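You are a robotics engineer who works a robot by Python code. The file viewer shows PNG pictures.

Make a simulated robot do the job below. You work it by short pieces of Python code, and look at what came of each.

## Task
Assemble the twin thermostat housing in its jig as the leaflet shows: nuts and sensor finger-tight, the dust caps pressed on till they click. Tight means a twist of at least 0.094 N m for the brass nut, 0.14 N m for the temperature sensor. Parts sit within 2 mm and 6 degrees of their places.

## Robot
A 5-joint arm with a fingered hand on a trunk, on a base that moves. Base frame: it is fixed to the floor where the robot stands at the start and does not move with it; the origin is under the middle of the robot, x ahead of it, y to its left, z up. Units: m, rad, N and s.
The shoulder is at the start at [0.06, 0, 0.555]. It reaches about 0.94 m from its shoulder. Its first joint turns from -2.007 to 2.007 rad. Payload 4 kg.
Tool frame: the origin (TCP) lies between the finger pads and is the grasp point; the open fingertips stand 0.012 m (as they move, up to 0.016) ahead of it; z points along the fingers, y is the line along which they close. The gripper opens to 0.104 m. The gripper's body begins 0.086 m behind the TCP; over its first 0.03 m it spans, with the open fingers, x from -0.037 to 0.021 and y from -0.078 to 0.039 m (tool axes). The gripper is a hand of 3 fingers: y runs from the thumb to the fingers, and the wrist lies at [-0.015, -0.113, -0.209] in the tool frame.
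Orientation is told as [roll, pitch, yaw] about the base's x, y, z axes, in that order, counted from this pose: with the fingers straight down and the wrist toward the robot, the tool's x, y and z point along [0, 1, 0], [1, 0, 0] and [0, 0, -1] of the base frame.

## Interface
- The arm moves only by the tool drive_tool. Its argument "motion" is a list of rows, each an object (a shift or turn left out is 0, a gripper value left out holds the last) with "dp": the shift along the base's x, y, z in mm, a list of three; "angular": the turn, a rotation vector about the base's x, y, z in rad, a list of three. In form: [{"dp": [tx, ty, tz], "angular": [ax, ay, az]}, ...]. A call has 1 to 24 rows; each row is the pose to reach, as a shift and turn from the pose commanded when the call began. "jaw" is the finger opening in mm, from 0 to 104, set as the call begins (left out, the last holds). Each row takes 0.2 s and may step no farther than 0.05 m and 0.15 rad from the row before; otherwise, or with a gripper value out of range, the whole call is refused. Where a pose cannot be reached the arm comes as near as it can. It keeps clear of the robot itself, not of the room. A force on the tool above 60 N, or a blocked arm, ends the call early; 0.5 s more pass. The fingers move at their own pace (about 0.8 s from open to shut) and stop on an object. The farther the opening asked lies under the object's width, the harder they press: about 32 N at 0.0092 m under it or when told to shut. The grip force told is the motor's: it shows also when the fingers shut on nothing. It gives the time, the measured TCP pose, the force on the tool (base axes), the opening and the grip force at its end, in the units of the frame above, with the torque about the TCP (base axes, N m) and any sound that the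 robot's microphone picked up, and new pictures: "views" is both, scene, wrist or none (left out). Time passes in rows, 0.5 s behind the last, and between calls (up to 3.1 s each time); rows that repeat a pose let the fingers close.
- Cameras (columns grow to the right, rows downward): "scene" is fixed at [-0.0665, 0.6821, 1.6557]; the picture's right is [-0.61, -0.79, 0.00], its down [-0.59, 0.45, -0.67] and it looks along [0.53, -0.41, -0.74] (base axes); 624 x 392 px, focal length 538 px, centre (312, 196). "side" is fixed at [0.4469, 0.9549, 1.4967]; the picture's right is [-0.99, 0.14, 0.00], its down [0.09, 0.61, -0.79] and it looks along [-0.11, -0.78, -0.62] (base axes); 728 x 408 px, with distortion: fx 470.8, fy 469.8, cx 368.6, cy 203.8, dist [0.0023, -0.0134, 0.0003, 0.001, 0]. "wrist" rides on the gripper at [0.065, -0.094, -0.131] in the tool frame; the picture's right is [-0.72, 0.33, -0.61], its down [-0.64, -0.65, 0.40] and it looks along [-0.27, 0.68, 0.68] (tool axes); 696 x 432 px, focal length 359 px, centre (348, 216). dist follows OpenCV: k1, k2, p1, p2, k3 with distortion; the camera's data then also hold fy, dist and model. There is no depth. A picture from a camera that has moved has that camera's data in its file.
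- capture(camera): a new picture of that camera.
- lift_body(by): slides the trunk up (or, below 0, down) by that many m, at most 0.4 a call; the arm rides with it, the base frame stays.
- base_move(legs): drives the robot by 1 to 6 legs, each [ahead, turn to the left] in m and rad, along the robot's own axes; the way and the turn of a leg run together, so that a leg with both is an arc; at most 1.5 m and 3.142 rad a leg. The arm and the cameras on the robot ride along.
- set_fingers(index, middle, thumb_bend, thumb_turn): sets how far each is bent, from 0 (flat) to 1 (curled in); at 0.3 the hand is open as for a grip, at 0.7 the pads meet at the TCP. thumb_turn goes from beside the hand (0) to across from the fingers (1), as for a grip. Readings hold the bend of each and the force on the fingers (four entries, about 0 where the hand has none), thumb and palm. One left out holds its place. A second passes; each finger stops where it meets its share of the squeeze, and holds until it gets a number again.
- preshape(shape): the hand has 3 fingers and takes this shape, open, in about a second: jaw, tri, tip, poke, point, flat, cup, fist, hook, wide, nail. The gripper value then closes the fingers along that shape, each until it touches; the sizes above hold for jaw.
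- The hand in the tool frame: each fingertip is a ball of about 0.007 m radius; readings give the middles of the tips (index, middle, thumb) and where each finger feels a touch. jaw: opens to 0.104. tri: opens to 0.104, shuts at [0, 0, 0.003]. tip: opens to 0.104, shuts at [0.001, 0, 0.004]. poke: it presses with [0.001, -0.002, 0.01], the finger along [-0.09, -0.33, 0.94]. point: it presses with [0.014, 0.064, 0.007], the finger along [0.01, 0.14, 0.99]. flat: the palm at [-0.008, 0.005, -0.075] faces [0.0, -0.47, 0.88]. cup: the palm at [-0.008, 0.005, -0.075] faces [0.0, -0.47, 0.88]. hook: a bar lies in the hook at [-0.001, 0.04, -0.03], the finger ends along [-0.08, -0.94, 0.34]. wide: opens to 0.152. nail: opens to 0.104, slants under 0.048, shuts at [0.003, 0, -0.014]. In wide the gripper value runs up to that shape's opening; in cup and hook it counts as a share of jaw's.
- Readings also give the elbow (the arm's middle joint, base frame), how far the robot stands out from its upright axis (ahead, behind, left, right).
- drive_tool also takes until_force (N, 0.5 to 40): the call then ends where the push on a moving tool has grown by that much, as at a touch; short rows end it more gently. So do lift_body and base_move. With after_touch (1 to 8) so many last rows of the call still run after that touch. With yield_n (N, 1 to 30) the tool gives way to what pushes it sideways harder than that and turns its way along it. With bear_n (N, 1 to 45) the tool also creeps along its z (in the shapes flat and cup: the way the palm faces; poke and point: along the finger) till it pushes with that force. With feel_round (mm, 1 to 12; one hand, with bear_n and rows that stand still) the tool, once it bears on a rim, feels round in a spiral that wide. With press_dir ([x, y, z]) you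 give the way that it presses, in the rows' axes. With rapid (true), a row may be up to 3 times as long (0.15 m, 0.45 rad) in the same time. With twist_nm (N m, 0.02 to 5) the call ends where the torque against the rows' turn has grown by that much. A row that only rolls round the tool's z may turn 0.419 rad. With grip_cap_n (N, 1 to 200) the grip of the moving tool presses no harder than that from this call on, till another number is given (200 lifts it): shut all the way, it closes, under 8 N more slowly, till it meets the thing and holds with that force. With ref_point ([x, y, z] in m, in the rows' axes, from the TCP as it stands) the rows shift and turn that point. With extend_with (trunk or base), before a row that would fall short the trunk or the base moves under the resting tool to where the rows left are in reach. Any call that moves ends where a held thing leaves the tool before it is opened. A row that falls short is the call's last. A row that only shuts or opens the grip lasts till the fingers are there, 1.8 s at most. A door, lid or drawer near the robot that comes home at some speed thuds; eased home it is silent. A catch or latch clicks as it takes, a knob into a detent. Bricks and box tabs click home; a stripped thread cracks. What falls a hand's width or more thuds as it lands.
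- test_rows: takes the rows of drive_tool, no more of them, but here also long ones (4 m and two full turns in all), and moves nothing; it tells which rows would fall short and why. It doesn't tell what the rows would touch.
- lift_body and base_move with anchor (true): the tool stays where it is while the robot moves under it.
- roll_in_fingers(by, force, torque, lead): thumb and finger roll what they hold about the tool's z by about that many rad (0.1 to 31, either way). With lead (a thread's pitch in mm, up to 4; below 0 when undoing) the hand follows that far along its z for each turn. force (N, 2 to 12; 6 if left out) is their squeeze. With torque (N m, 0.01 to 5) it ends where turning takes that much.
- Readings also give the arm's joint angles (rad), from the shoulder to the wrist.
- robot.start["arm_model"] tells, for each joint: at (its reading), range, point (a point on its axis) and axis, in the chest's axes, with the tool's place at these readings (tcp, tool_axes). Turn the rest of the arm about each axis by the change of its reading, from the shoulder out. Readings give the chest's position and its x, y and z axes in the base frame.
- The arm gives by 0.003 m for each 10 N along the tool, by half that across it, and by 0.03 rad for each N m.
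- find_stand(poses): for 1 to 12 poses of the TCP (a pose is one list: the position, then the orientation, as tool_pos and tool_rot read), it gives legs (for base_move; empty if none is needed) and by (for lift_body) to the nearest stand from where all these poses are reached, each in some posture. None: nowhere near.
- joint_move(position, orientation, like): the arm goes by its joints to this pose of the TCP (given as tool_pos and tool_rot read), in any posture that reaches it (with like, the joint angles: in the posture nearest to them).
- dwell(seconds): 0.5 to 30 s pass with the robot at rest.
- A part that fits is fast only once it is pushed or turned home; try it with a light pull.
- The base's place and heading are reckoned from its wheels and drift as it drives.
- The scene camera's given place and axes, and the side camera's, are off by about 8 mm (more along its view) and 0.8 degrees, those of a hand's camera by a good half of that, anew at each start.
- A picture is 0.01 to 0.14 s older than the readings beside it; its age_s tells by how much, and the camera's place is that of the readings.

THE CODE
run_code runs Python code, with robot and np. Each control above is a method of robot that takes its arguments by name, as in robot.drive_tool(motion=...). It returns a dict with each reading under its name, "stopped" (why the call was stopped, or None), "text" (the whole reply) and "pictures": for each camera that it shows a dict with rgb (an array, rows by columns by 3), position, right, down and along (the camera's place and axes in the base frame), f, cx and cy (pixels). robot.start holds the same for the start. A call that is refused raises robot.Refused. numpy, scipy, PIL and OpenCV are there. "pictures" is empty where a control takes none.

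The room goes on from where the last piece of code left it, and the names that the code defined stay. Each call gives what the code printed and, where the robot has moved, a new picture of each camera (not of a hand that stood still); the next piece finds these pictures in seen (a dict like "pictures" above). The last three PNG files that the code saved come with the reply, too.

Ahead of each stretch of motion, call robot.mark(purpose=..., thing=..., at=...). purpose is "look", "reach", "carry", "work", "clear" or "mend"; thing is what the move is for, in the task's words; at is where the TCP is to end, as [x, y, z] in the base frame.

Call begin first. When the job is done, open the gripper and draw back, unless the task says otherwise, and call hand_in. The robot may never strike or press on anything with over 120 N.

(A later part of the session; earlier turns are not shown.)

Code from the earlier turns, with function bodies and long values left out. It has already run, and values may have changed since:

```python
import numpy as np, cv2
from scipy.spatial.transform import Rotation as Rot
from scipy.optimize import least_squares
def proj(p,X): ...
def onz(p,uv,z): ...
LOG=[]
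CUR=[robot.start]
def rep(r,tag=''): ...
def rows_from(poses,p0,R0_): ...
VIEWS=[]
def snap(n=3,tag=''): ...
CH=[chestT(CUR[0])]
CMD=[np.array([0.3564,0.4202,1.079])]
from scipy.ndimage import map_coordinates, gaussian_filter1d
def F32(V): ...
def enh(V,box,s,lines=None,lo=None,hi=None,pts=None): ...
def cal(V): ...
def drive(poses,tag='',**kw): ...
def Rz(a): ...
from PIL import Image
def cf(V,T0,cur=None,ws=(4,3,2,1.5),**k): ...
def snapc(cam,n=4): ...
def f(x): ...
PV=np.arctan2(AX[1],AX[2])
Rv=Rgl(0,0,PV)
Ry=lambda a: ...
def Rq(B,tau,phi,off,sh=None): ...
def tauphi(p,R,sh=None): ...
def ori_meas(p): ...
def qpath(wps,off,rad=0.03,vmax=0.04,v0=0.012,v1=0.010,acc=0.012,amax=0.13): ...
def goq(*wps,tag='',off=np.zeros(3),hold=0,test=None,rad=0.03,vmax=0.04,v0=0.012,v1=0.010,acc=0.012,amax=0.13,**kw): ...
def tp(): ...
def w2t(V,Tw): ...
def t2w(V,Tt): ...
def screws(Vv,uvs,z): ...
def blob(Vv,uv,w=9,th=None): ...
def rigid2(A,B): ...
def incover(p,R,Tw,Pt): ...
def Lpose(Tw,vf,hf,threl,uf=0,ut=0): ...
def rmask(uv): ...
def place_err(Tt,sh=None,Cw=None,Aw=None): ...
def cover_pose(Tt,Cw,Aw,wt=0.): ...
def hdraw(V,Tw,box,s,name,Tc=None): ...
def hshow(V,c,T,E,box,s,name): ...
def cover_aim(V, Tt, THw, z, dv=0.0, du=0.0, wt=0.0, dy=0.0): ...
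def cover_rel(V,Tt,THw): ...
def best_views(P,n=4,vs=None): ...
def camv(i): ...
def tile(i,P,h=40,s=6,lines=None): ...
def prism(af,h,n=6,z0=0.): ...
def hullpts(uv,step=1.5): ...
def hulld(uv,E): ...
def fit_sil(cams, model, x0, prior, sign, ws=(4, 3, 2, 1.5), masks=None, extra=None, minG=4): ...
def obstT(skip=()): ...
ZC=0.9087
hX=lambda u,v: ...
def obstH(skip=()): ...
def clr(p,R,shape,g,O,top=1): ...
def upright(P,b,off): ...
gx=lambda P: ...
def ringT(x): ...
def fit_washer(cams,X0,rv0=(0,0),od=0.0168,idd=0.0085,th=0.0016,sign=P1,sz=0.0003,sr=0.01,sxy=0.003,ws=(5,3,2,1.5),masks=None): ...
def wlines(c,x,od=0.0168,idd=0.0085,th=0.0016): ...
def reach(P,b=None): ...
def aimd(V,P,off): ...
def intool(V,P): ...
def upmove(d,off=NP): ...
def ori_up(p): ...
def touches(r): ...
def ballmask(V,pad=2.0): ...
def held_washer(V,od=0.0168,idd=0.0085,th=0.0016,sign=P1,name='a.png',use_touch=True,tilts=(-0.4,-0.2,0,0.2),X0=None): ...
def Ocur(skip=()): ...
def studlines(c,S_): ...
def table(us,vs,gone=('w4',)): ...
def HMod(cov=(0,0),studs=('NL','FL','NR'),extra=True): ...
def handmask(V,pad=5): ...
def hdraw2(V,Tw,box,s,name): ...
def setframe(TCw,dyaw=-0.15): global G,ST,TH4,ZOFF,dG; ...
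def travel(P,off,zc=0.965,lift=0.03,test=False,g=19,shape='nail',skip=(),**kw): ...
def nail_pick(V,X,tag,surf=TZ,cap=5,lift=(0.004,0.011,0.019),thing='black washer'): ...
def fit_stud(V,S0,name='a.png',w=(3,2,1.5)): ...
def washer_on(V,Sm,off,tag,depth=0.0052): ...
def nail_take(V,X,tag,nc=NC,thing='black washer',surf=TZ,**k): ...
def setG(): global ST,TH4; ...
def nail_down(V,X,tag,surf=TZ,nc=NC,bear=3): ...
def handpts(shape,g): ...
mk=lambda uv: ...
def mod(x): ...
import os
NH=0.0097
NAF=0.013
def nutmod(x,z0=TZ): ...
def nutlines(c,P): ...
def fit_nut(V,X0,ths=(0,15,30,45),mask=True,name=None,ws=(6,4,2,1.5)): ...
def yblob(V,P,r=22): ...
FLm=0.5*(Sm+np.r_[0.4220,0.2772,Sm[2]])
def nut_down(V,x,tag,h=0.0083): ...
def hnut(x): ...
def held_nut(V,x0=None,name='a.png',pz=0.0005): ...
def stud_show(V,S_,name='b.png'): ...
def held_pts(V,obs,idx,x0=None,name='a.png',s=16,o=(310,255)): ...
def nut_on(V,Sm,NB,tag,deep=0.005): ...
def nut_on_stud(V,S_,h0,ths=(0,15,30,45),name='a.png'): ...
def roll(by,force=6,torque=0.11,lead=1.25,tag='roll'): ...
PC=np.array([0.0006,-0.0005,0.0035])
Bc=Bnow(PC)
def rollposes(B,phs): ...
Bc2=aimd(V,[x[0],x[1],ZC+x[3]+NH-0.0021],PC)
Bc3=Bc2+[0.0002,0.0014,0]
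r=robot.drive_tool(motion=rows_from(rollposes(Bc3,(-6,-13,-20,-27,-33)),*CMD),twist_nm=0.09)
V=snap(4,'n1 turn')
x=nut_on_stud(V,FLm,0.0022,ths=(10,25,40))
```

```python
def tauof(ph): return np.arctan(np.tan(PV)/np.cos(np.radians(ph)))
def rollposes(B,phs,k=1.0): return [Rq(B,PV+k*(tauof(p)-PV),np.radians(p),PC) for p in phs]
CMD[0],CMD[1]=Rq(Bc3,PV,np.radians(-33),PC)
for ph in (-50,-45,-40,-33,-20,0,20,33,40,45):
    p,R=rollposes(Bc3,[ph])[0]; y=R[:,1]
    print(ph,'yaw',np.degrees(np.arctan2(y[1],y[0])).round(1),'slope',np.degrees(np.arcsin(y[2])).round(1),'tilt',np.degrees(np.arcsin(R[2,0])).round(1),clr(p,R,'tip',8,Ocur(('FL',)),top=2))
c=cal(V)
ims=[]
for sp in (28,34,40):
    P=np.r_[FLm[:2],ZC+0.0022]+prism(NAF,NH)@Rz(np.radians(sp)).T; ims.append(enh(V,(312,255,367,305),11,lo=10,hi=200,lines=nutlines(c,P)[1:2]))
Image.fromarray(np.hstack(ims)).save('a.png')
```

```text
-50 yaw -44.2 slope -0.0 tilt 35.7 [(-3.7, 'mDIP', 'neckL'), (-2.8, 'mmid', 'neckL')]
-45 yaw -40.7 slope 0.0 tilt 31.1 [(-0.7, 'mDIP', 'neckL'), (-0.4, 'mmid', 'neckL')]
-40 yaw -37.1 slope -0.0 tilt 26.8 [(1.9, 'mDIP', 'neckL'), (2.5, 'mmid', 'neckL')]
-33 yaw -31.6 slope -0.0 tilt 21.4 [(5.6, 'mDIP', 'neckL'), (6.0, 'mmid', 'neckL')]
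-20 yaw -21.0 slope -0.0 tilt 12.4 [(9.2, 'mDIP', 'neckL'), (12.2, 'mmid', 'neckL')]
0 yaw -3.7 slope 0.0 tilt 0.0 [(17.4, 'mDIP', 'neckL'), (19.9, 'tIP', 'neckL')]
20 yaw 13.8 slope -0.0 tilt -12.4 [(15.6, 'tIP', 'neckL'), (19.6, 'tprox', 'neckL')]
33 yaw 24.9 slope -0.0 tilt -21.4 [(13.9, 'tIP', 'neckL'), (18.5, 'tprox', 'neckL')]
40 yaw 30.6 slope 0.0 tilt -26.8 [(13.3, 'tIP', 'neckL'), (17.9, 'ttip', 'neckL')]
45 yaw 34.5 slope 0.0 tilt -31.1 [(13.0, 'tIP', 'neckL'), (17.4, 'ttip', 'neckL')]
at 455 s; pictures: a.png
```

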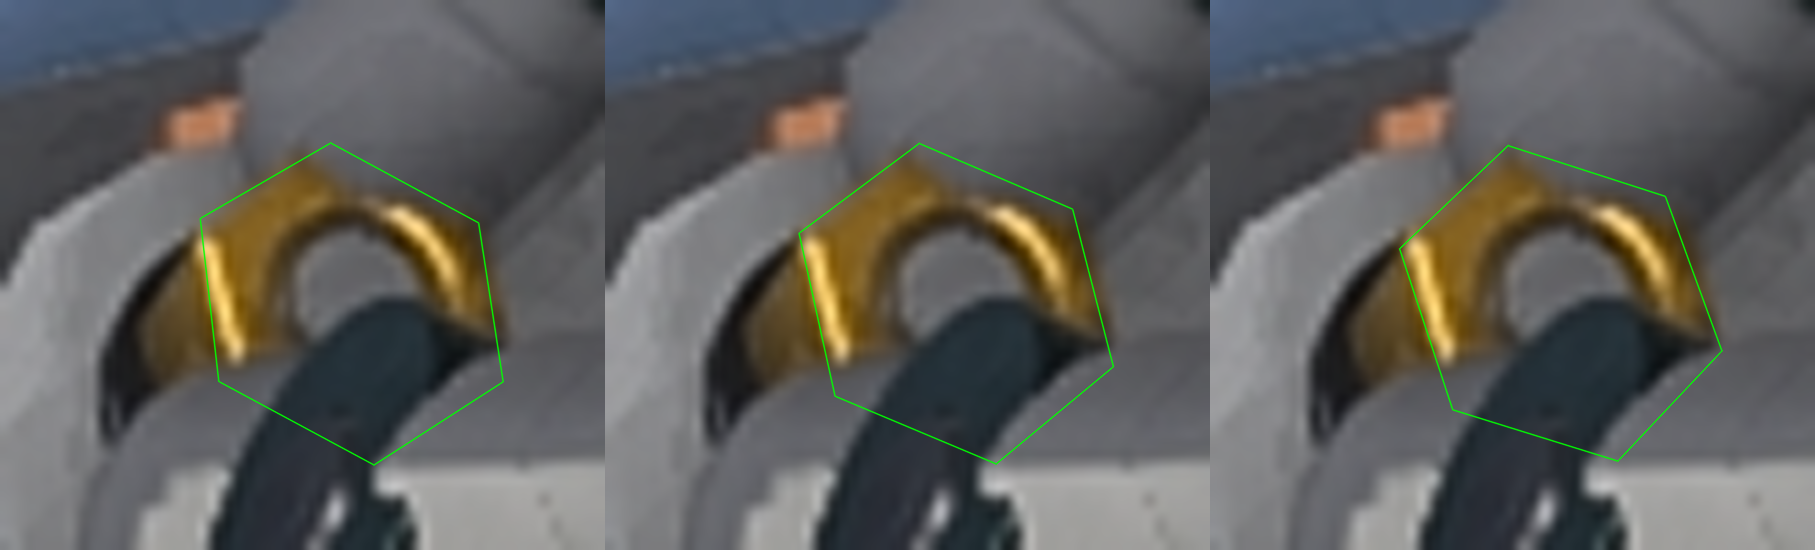

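```python
def pinchpos():
    r=CUR[0]; R=Rot.from_euler('xyz',r['tool_rot']).as_matrix()@Ry(-PV)@Rv; return np.array(r['tool_pos'])+R@PC,R
print(pinchpos()[0],Bc3)
Bw=Bc2+[0,0,0.0010]
r=drive(rollposes(Bc3+[0,0,0.0008],(-33,))+rollposes(Bw,(-28,-21,-13.5,-6,1.5,9,16.5,23.5,29.5,33)),'wind back',jaw=20,grip_cap_n=28); print(r['fingertips'],r['finger forces'],pinchpos()[0])
V=snap(4,'n1 wound'); V['ch']=CH[0]; x=nut_on_stud(V,FLm,0.0022)
```

```text
[0.4206 0.2787 0.9196] [0.4206 0.2784 0.9187]
wind back | clock=457.7 pos=[0.4215, 0.2792, 0.9228] rot=[-0.374, 0.0, 0.437] force=[0.3, -0.3, -0.7] torque=[-0.02, 0.01, 0.0] gap=0.021 grip=0.0  
    joints allow a turn about the tool's z of: [0.0, 0.0]
[[-0.0003, 0.0179, 0.0033], [-0.0088, -0.0038, -0.0462], [-0.0005, -0.0183, 0.0025]] [0.1, 0.1, 0.1, 0.0, 0.0, 0.0] [0.4214 0.2783 0.9193]
nut bottom over cover 2.55 spin 34.8 dxy [0.11 0.3 ] 0.2 30 top in tool [-0.01 -0.8   2.11] [(np.float64(0.22), np.float64(2.5)), (np.float64(0.2), np.float64(2.5)), (np.float64(0.2), np.float64(2.5)), (np.float64(0.21), np.float64(2.5))]
at 458 s; pictures: scene, wrist, side, a.png
```

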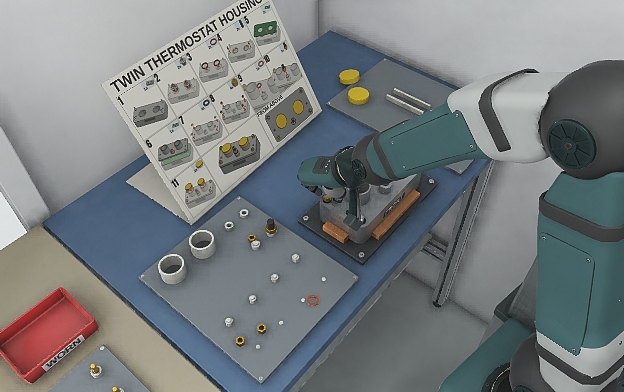

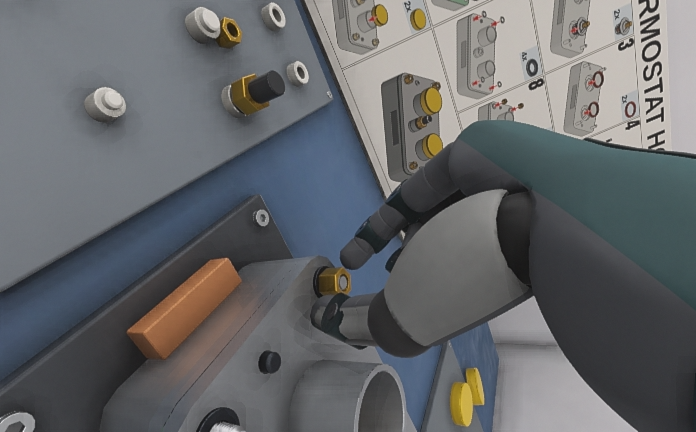

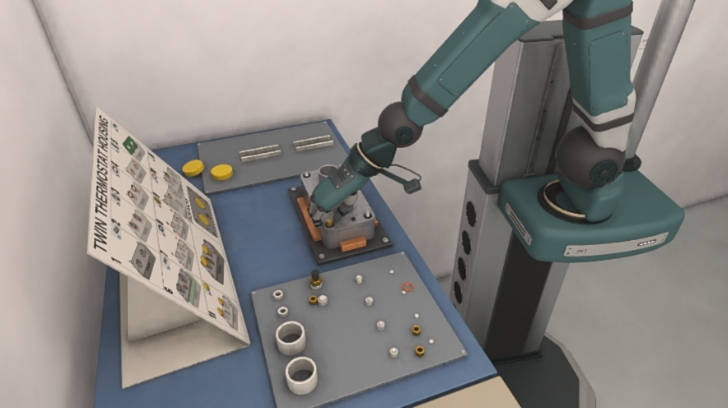

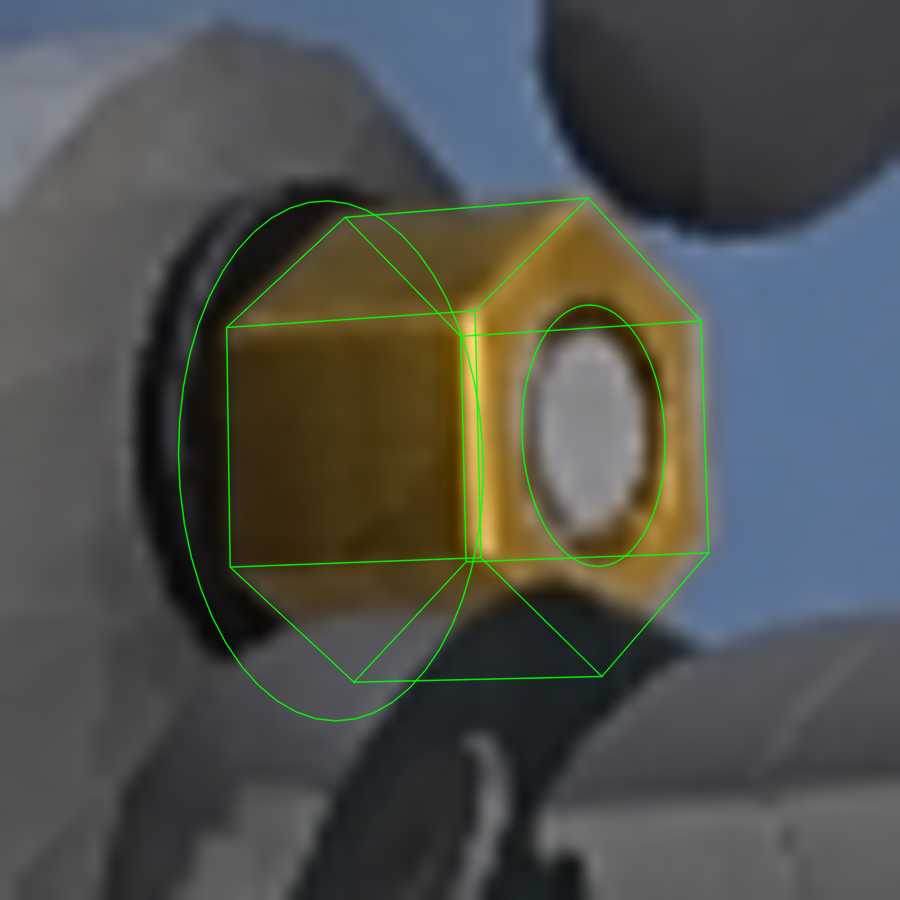

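```python
Bw2=Bw+[-0.0002,-0.0002,-0.0003]
r=drive(rollposes(Bw2,(33,)*7),'grip nut',jaw=0,grip_cap_n=28); print(r['fingertips'],r['finger forces'],pinchpos()[0])
V=snap(4,'n1 grip'); V['ch']=CH[0]; x=nut_on_stud(V,FLm,0.0022,ths=(20,35))
```

```text
grip nut | clock=459.9 pos=[0.4215, 0.2795, 0.9226] rot=[-0.373, 0.0, 0.435] force=[0.7, 0.0, 0.3] torque=[0.04, -0.04, 0.06] gap=0.0082 grip=28.0  
    mean force: [0.55, -0.03, 0.16]
    touch: [[0.0004, 0.0055, 0.0042], -, [0.0004, -0.0089, 0.0027]]
    joints allow a turn about the tool's z of: [0.0, 0.0]
[[0.0019, 0.0088, 0.0034], [-0.0087, -0.0029, -0.0584], [-0.0003, -0.012, 0.0024]] [25.4, 0.0, 0.1, 0.0, 25.8, 0.0] [0.4213 0.2786 0.9191]
nut bottom over cover 2.36 spin 34.8 dxy [0.06 0.21] 0.21 8 top in tool [-0.39 -1.08  2.34] [(np.float64(0.22), np.float64(2.4)), (np.float64(0.21), np.float64(2.4))]
at 460 s; pictures: scene, wrist, side, a.png
```

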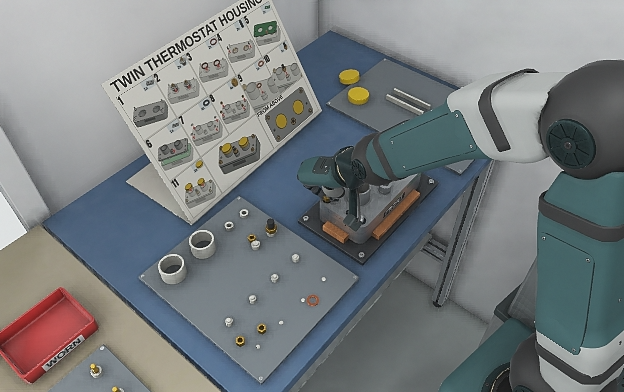

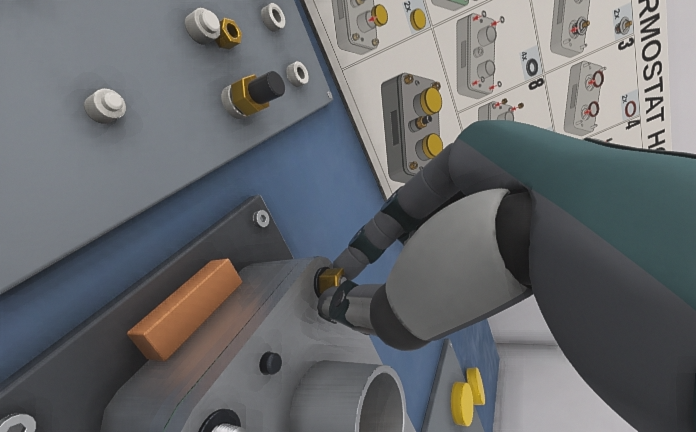

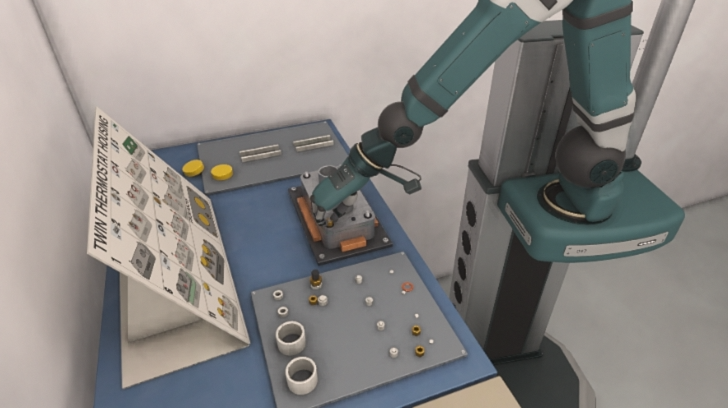

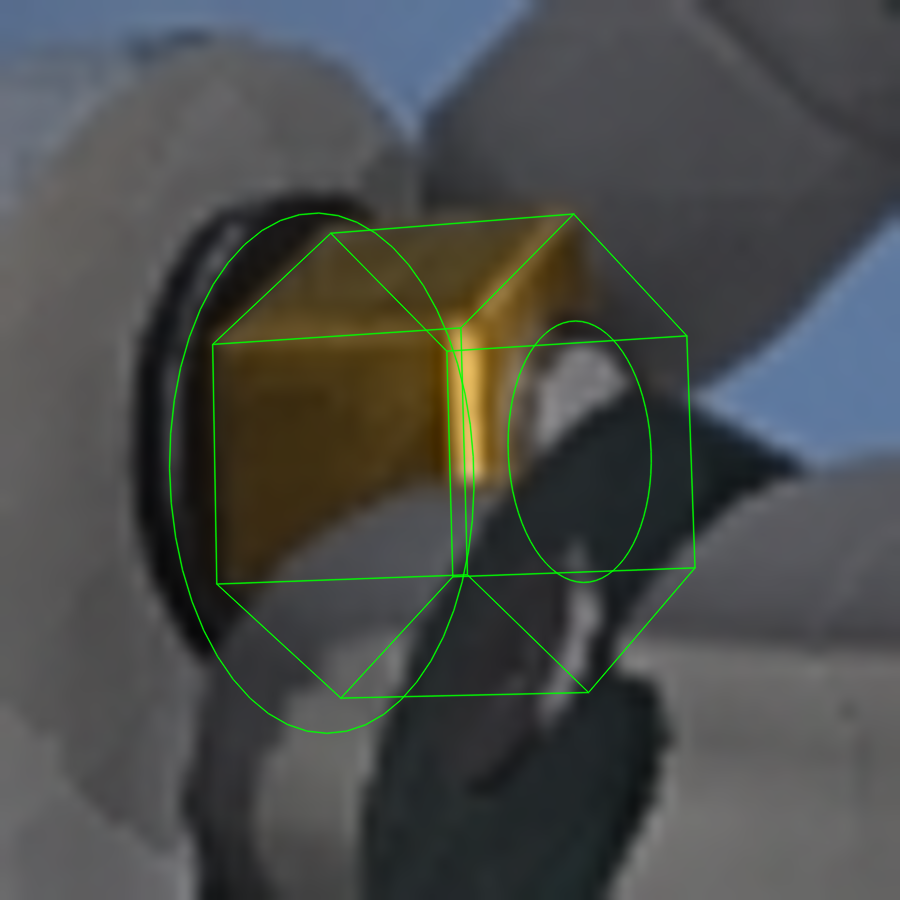

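```python
def turn_step(B0,B1,phs,tag='turn',S_=None,**kw):
    n=len(phs); P_=[rollposes(B0+(B1-B0)*(i+1)/n,[p])[0] for i,p in enumerate(phs)]
    r=drive(P_,tag,**kw); p,R=pinchpos(); print(r['fingertips'],r['finger forces'],p,'yaw',np.degrees(np.arctan2(R[1,1],R[0,1])).round(1)); return r
Bw3=Bw2+[0,0.0008,-0.0001]
r=turn_step(Bw2,Bw3,(28,23,19))
V=snap(4,'n1 turn'); V['ch']=CH[0]; x=nut_on_stud(V,FLm,0.0022,ths=(15,25,35))
```

```text
turn | clock=461.1 pos=[0.4217, 0.2796, 0.9226] rot=[-0.206, -0.006, 0.23] force=[-0.7, -1.2, -0.6] torque=[0.0, -0.09, 0.06] gap=0.0075 grip=27.6  
    touch: [[-0.001, 0.0051, 0.0044], -, [-0.0012, -0.0075, 0.0022]]
    joints allow a turn about the tool's z of: [0.0, 0.0]
[[0.0019, 0.0088, 0.0034], [-0.008, -0.0018, -0.0589], [-0.0031, -0.0121, 0.0019]] [24.7, 0.0, 0.0, 0.0, 26.1, 0.0] [0.4213 0.2794 0.919 ] yaw 13.2
nut bottom over cover 2.13 spin 30.8 dxy [0.09 0.25] 0.14 11 top in tool [-0.86 -1.01  2.44] [(np.float64(0.14), np.float64(2.1)), (np.float64(0.14), np.float64(2.1)), (np.float64(0.14), np.float64(2.1))]
at 461 s; pictures: scene, wrist, side, a.png
```

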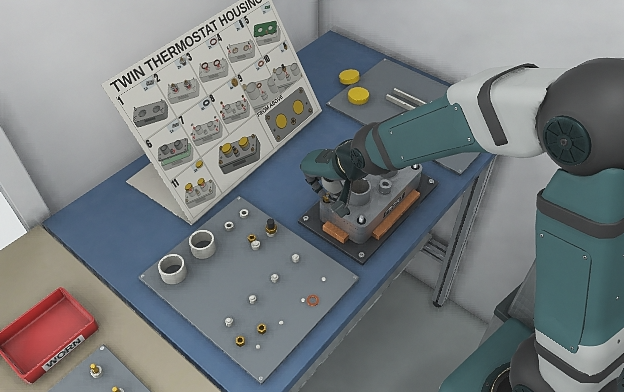

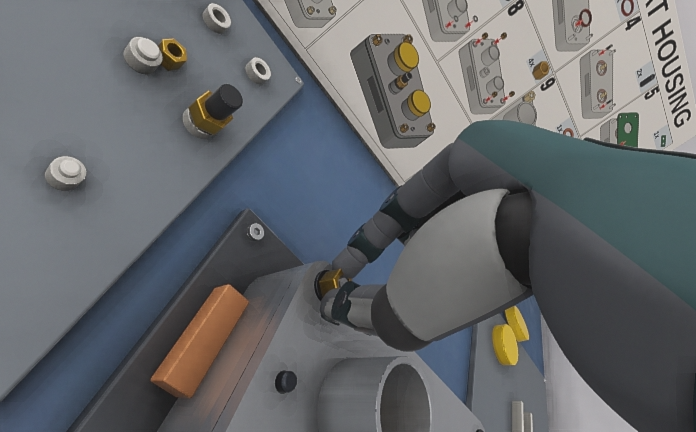

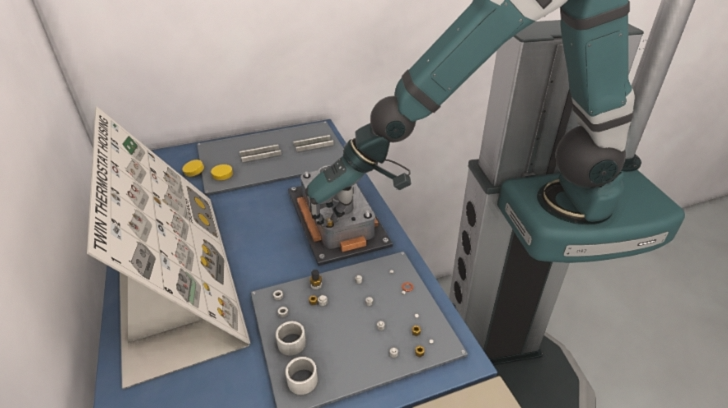

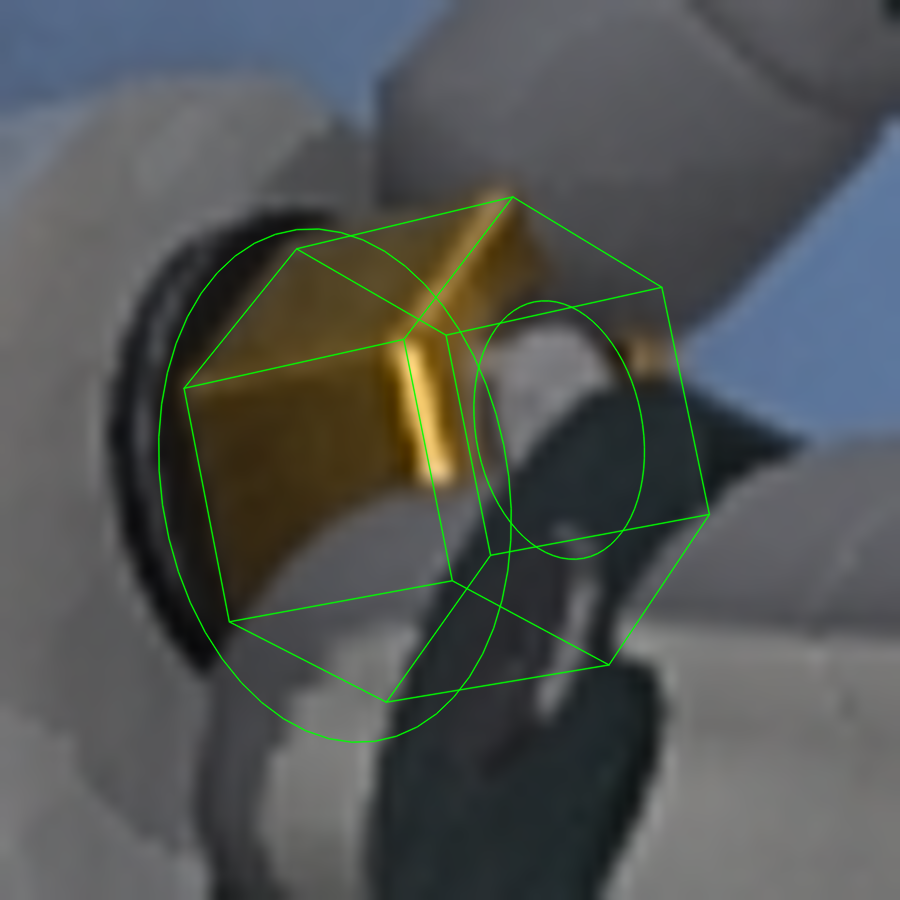

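```python
Bw4=Bw3+[0,0.0002,-0.0002]
r=turn_step(Bw3,Bw4,(13,6.5,0))
V=snap(4,'n1 turn'); V['ch']=CH[0]; x=nut_on_stud(V,FLm,0.0022,ths=(10,20,30))
```

```text
turn | clock=462.6 pos=[0.4217, 0.279, 0.9225] rot=[0.001, -0.007, -0.061] force=[-1.0, 0.7, 1.2] torque=[-0.04, -0.04, 0.1] gap=0.0067 grip=28.2  
    touch: [[0.0004, 0.0063, 0.0037], -, [-0.0013, -0.007, 0.0027]]
    joints allow a turn about the tool's z of: [0.0, 0.0]
[[0.0022, 0.0091, 0.0036], [-0.008, -0.0018, -0.0589], [-0.004, -0.0114, 0.0018]] [27.2, 0.0, 0.1, 0.0, 27.8, 0.0] [0.4213 0.2796 0.919 ] yaw -3.5
nut bottom over cover 1.54 spin 16.4 dxy [-0.03 -0.04] 0.05 6 top in tool [-0.78 -0.84  2.56] [(np.float64(0.08), np.float64(1.1)), (np.float64(0.05), np.float64(1.5)), (np.float64(0.08), np.float64(1.3))]
at 463 s; pictures: scene, wrist, side, a.png
```

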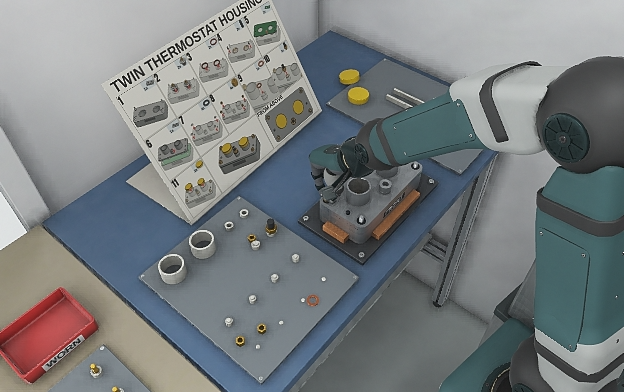

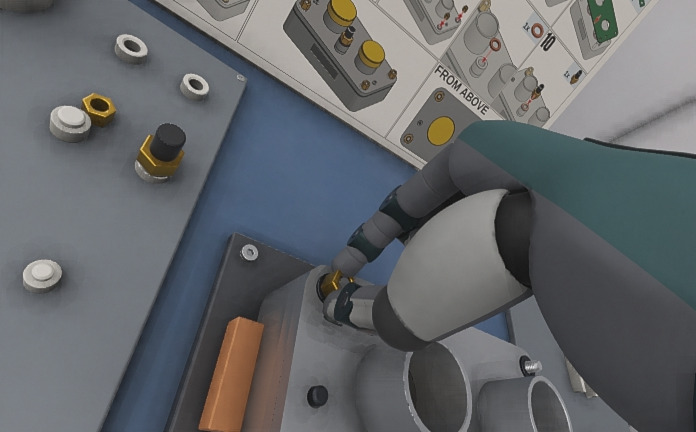

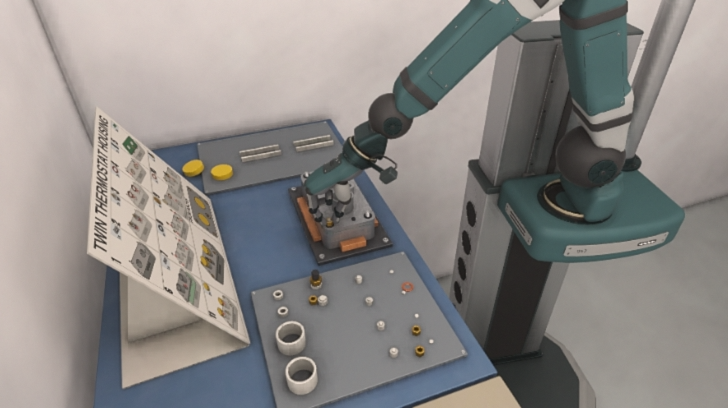

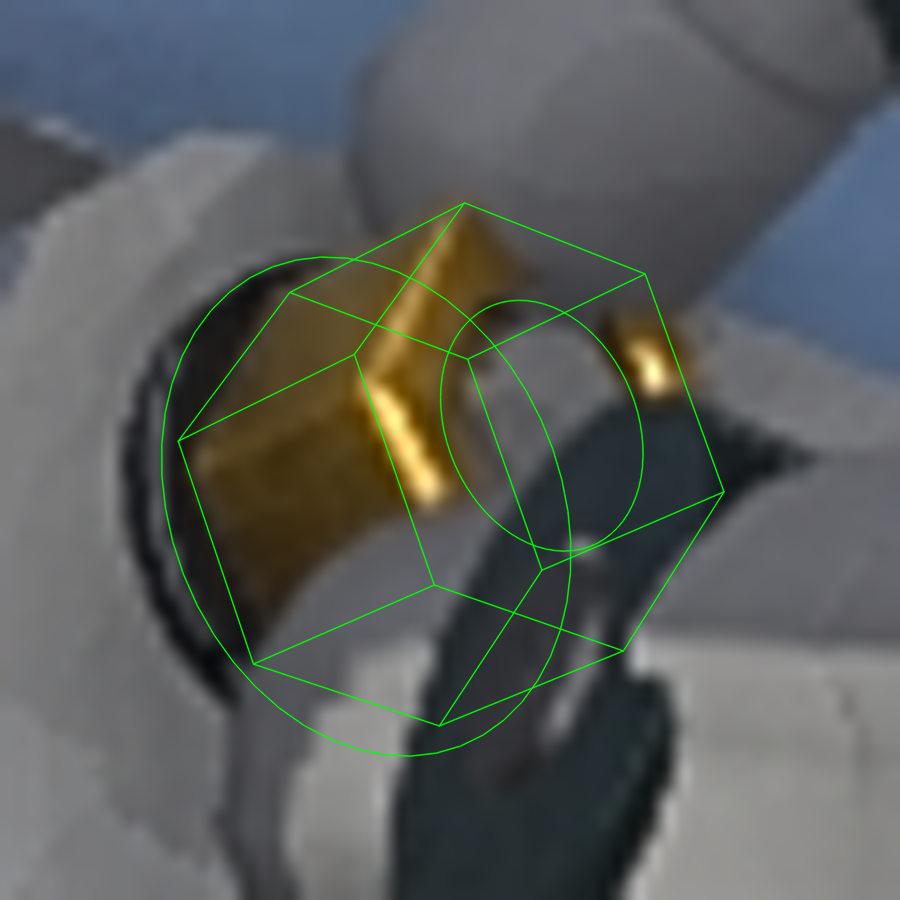

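```python
Bw5=Bw4+[0,0.0002,0.0001]
r=turn_step(Bw4,Bw5,(-6,-12.5,-19))
V=snap(4,'n1 turn'); V['ch']=CH[0]; x=nut_on_stud(V,FLm,0.0022,ths=(0,10,20))
```

```text
turn | clock=463.7 pos=[0.4201, 0.278, 0.9226] rot=[0.206, -0.007, -0.345] force=[-1.1, -3.0, 0.6] torque=[-0.06, -0.04, 0.18] gap=0.0068 grip=27.6  
    touch: [[0.0002, 0.0069, 0.0031], -, [-0.001, -0.007, 0.0017]]
    joints allow a turn about the tool's z of: [0.0, 0.0]
[[0.002, 0.0096, 0.0045], [-0.008, -0.0018, -0.0589], [-0.0034, -0.0111, 0.0012]] [29.7, 0.0, 0.0, 0.1, 29.9, 0.0] [0.4201 0.2794 0.9193] yaw -19.8
nut bottom over cover 9.14 spin 12.0 dxy [-0.02 -0.05] 0.09 3 top in tool [ 0.79  0.32 -4.96] [(np.float64(1.32), np.float64(2.5)), (np.float64(0.09), np.float64(9.1)), (np.float64(0.09), np.float64(9.1))]
at 464 s; pictures: scene, wrist, side, a.png
```

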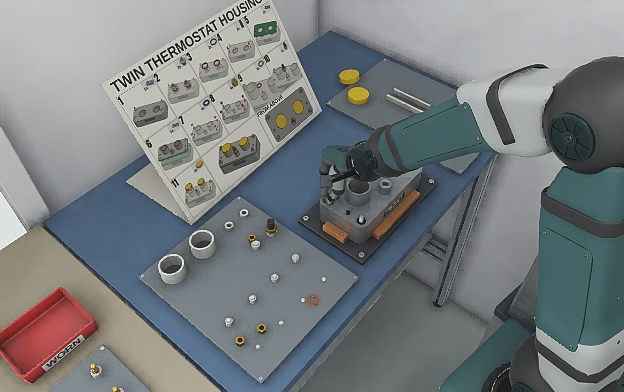

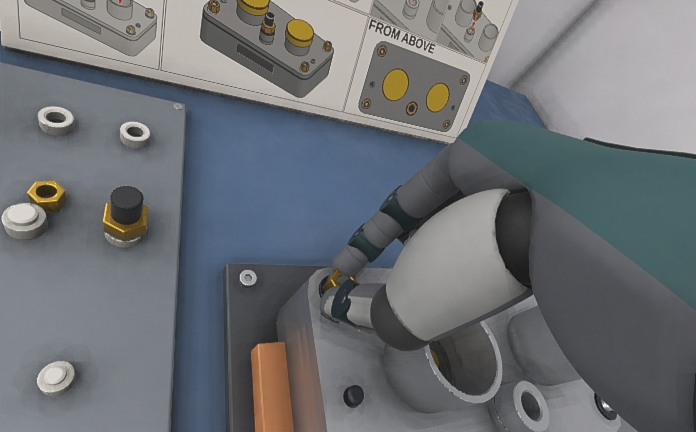

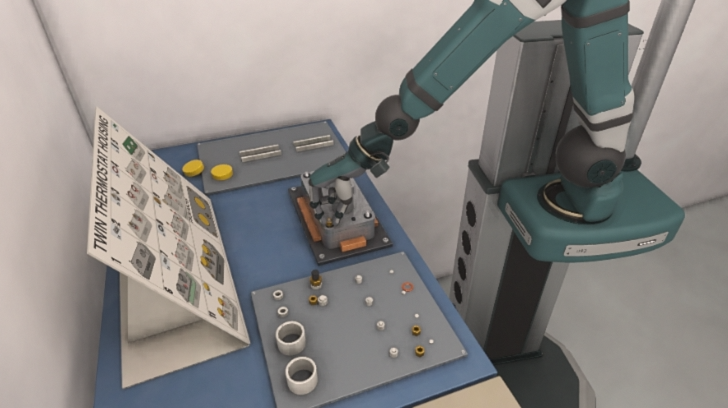

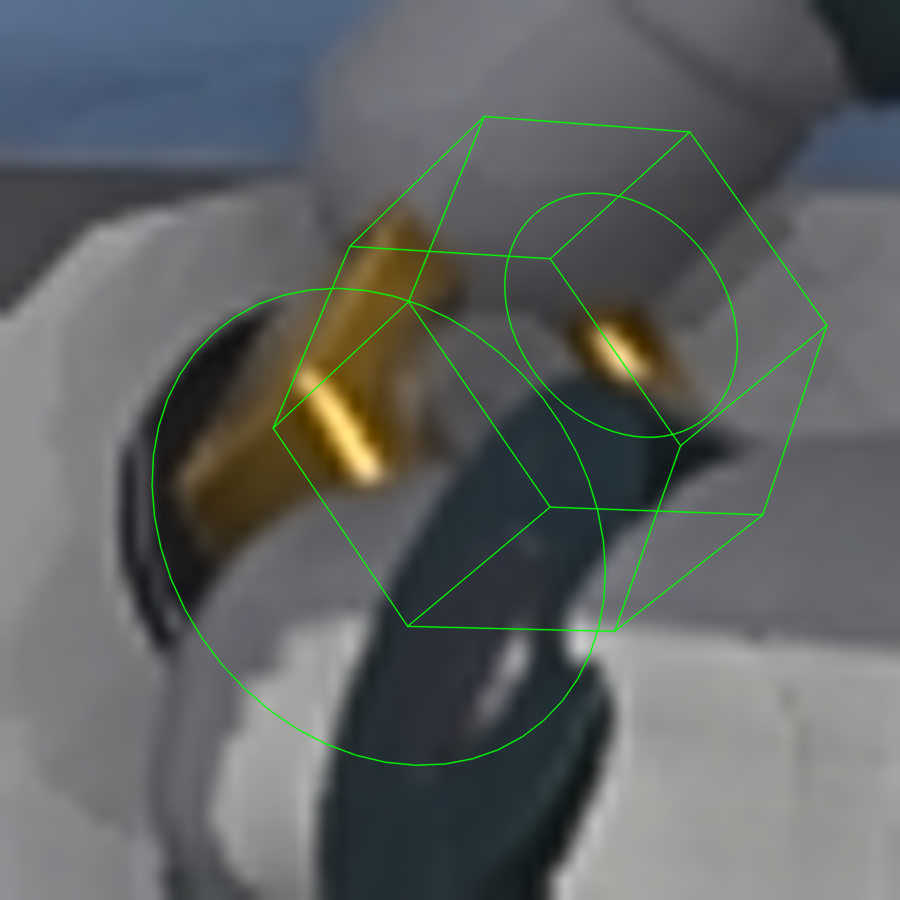

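```python
r=rep(robot.dwell(seconds=0.5),'read'); print(r['fingertips'],r['finger forces'])
fz=[r_['ft_torque'][2] for t,r_ in LOG if 'ft_torque' in r_ and r_['grasp_force']<0.2 and max(r_['finger forces'])<0.3]; print(len(fz),np.mean(fz),np.std(fz),np.mean(fz[-20:]))
```

```text
read | clock=467.4 pos=[0.4273, 0.2778, 0.9262] rot=[0.209, -0.015, -0.348] force=[15.5, 1.8, 4.0] torque=[0.06, -0.13, -0.04] gap=0.0085 grip=27.7  
    mean force: [15.25, 2.94, 3.98]
    touch: [[-0.0002, 0.0006, 0.0041], -, -]
[[0.0026, 0.0003, 0.0002], [-0.008, -0.0018, -0.0589], [0.0126, 0.015, -0.0087]] [20.6, 0.0, 0.0, 0.0, 0.0, 0.0]
74 0.0031081081081081085 0.018521402935280453 6.938893903907229e-19
at 467 s; pictures: scene, wrist, side
```

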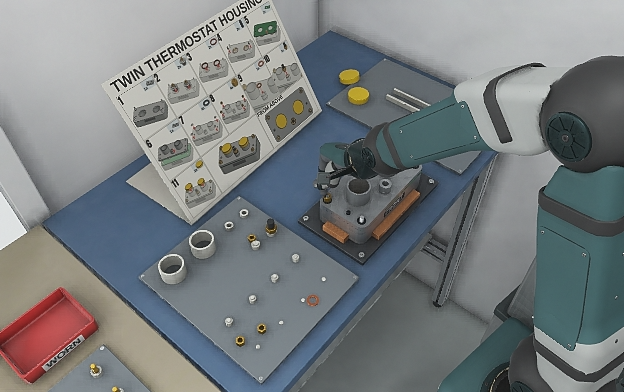

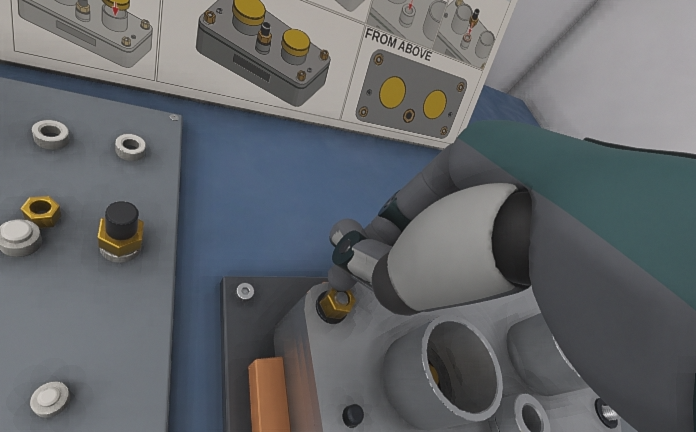

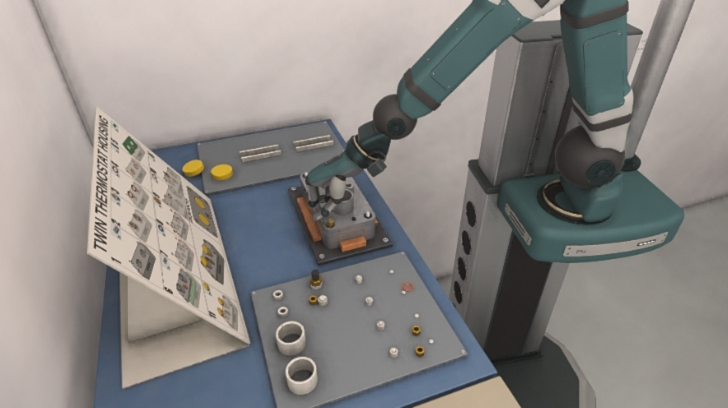

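```python
robot.mark(purpose='clear',thing='brass nut',at=[float(v) for v in Bw5+[0,0,0.03]])
r=drive([rollposes(Bw5+[0,0,z],[p])[0] for z,p in ((0.003,-19),(0.009,-15),(0.017,-9),(0.024,-3),(0.028,0))],'off FL',jaw=26,grip_cap_n=20); print(r['fingertips'],r['finger forces'])
V=snap(4,'FL done'); V['ch']=CH[0]; x=nut_on_stud(V,FLm,0.0022)
```

```text
off FL | clock=469.1 pos=[0.4205, 0.2773, 0.951] rot=[0.001, -0.004, -0.064] force=[0.0, 0.7, -0.5] torque=[-0.01, 0.03, 0.04] gap=0.0232 grip=0.0  
    joints allow a turn about the tool's z of: [0.0, 0.0]
[[0.0003, 0.0192, 0.0045], [-0.0089, -0.0039, -0.0465], [0.0002, -0.0211, 0.0028]] [0.1, 0.1, 0.1, 0.0, 0.0, 0.0]
nut bottom over cover 0.31 spin 0.7 dxy [-0.07 -0.34] 0.2 39 top in tool [-0.39 -0.2  32.17] [(np.float64(0.2), np.float64(0.3)), (np.float64(0.21), np.float64(0.3)), (np.float64(0.21), np.float64(0.3)), (np.float64(0.2), np.float64(0.3))]
at 470 s; pictures: scene, wrist, side, a.png
```

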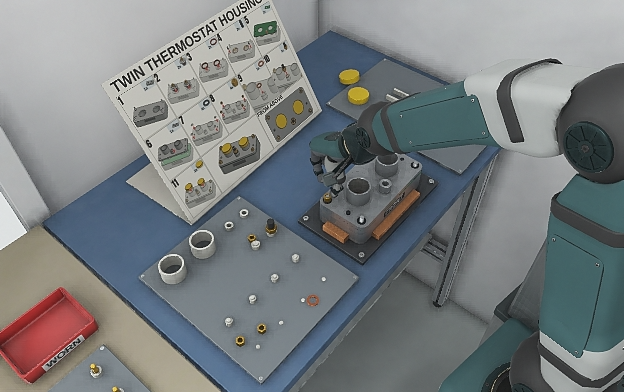

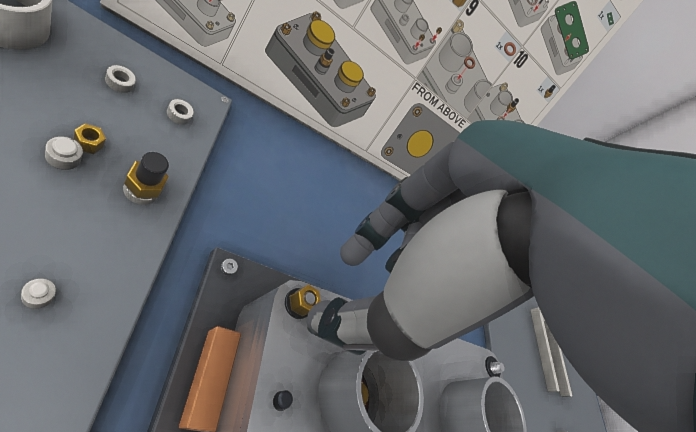

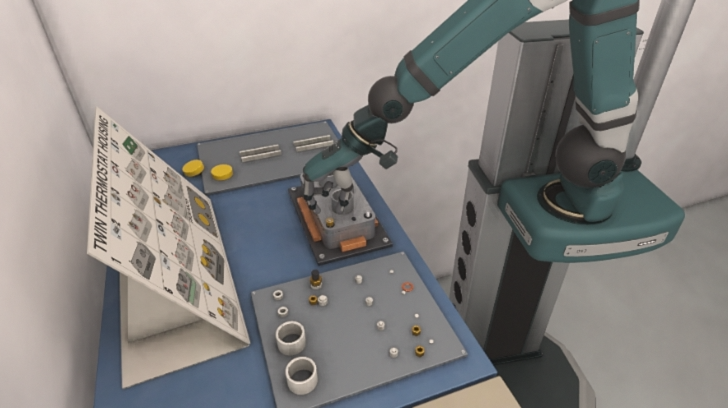

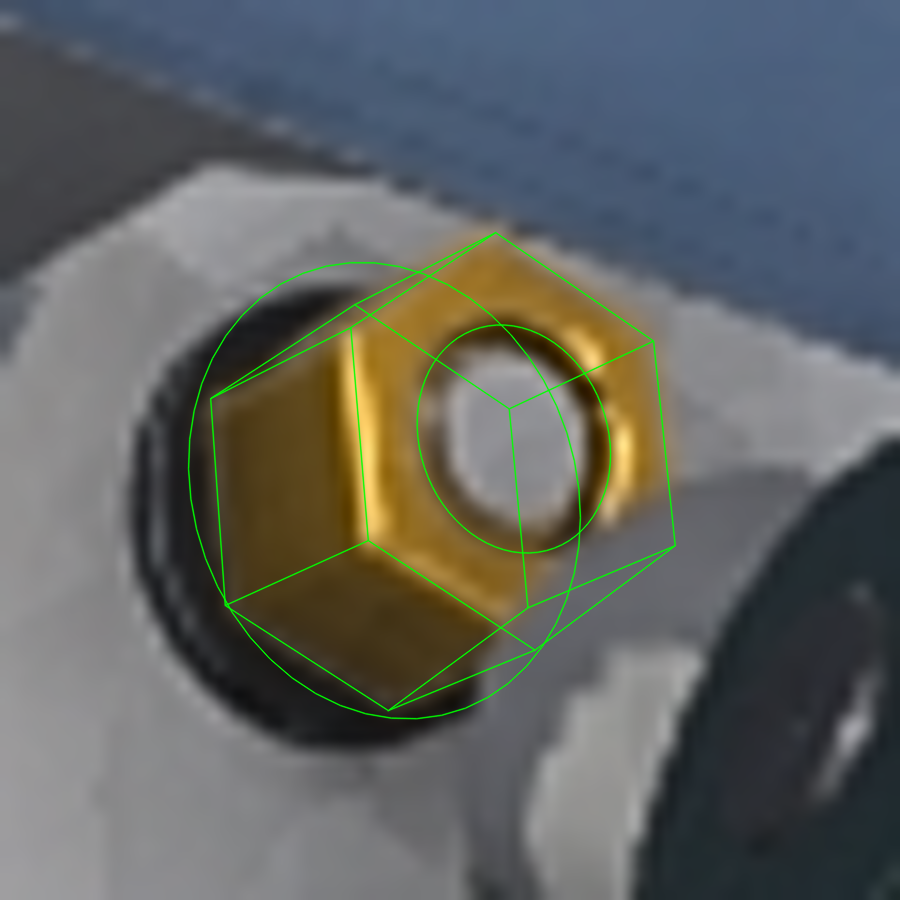

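```python
Vp=[v for v in VIEWS if v['tag']=='n1 over FL'][-1]
def match(Va,Vb,P,z,rad=0.010,res=0.00025):
    # orthophotos on plane z round P in both views; returns shift of b against a (m)
    g=np.arange(-rad,rad,res); X,Y=np.meshgrid(g,g,indexing='ij')
    def orth(Vv,d):
        uv=proj(cal(Vv),np.c_[P[0]+X.ravel()+d[0],P[1]+Y.ravel()+d[1],0*X.ravel()+z]); im=F32(Vv).mean(2); o=map_coordinates(im,[uv[:,1]-.5,uv[:,0]-.5],order=1); return (o-o.mean())/o.std()
    A=orth(Va,(0,0)); best=min(((np.sum((orth(Vb,(a,b))-A)**2),a,b) for a in np.arange(-0.004,0.0041,0.001) for b in np.arange(-0.004,0.0041,0.001)))
    so=least_squares(lambda d:orth(Vb,d*1e-3)-A,np.array(best[1:])*1e3,diff_step=None); return so.x.round(2),round(float(np.mean(so.fun**2)),2)
ca=cal(Vp)
for nm,uv,z in (('jig bolt',(227,268),0.8625),('dowel',(280,401),ZC+0.002),('neck',(385,352),0.9402),('post',(33,293),0.867),('holder',(178,110),0.866),('FR washer',(490,371),ZC+0.002),('cover edge',(262,300),ZC-0.002)):
    P=np.array(onz(ca,np.array(uv,float),z)).ravel(); print(nm,P.round(4),match(Vp,V,P,z))
```

```text
jig bolt [0.4398 0.3136 0.8625] (array([-0.28,  0.47]), 0.02)
dowel [0.3743 0.2672 0.9107] (array([-1.34,  0.31]), 0.05)
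neck [0.4098 0.2365 0.9402] (array([-7.87,  3.62]), 1.12)
post [0.3752 0.3815 0.867 ] (array([-0.5 ,  0.19]), 0.19)
holder [0.5166 0.4023 0.866 ] (array([-0.51,  0.44]), 0.02)
FR washer [0.4653 0.1074 0.9107] (array([ 2.99, -2.61]), 0.1)
cover edge [0.4132 0.2965 0.9067] (array([-1.62,  0.94]), 0.02)
at 470 s; pictures: none, as the robot has not moved
```

```python
def ortho(Vv,C,z,hw=(0.09,0.13),res=0.0003):
    gu=np.arange(hw[0],-hw[0],-res); gv_=np.arange(hw[1],-hw[1],-res); U,Vv_=np.meshgrid(gu,gv_,indexing='ij')
    P=np.c_[C[0]+U.ravel(),C[1]+Vv_.ravel(),0*U.ravel()+z]; uv=proj(cal(Vv),P); im=F32(Vv)
    return np.stack([map_coordinates(im[...,k],[uv[:,1]-.5,uv[:,0]-.5],order=1).reshape(U.shape) for k in range(3)],-1)
A=ortho(Vp,(0.41,0.20),ZC+0.001); B=ortho(V,(0.41,0.20),ZC+0.001)
Image.fromarray(np.uint8(np.clip(np.dstack([A.mean(2),B.mean(2),B.mean(2)])*1.4,0,255))).resize((1300,900)).save('a.png')
Image.fromarray(np.hstack([enh(Vp,(440,335,540,425),7,lo=10,hi=200),enh(V,(440,335,540,425),7,lo=10,hi=200)])).save('b.png')
print(sorted(os.listdir('pics'))[-6:],len(os.listdir('pics')))
```

```text
['997_scene.json', '997_scene.png', '998_scene.json', '998_scene.png', '999_side.json', '999_side.png'] 3042
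at 470 s; pictures: a.png, b.png
```

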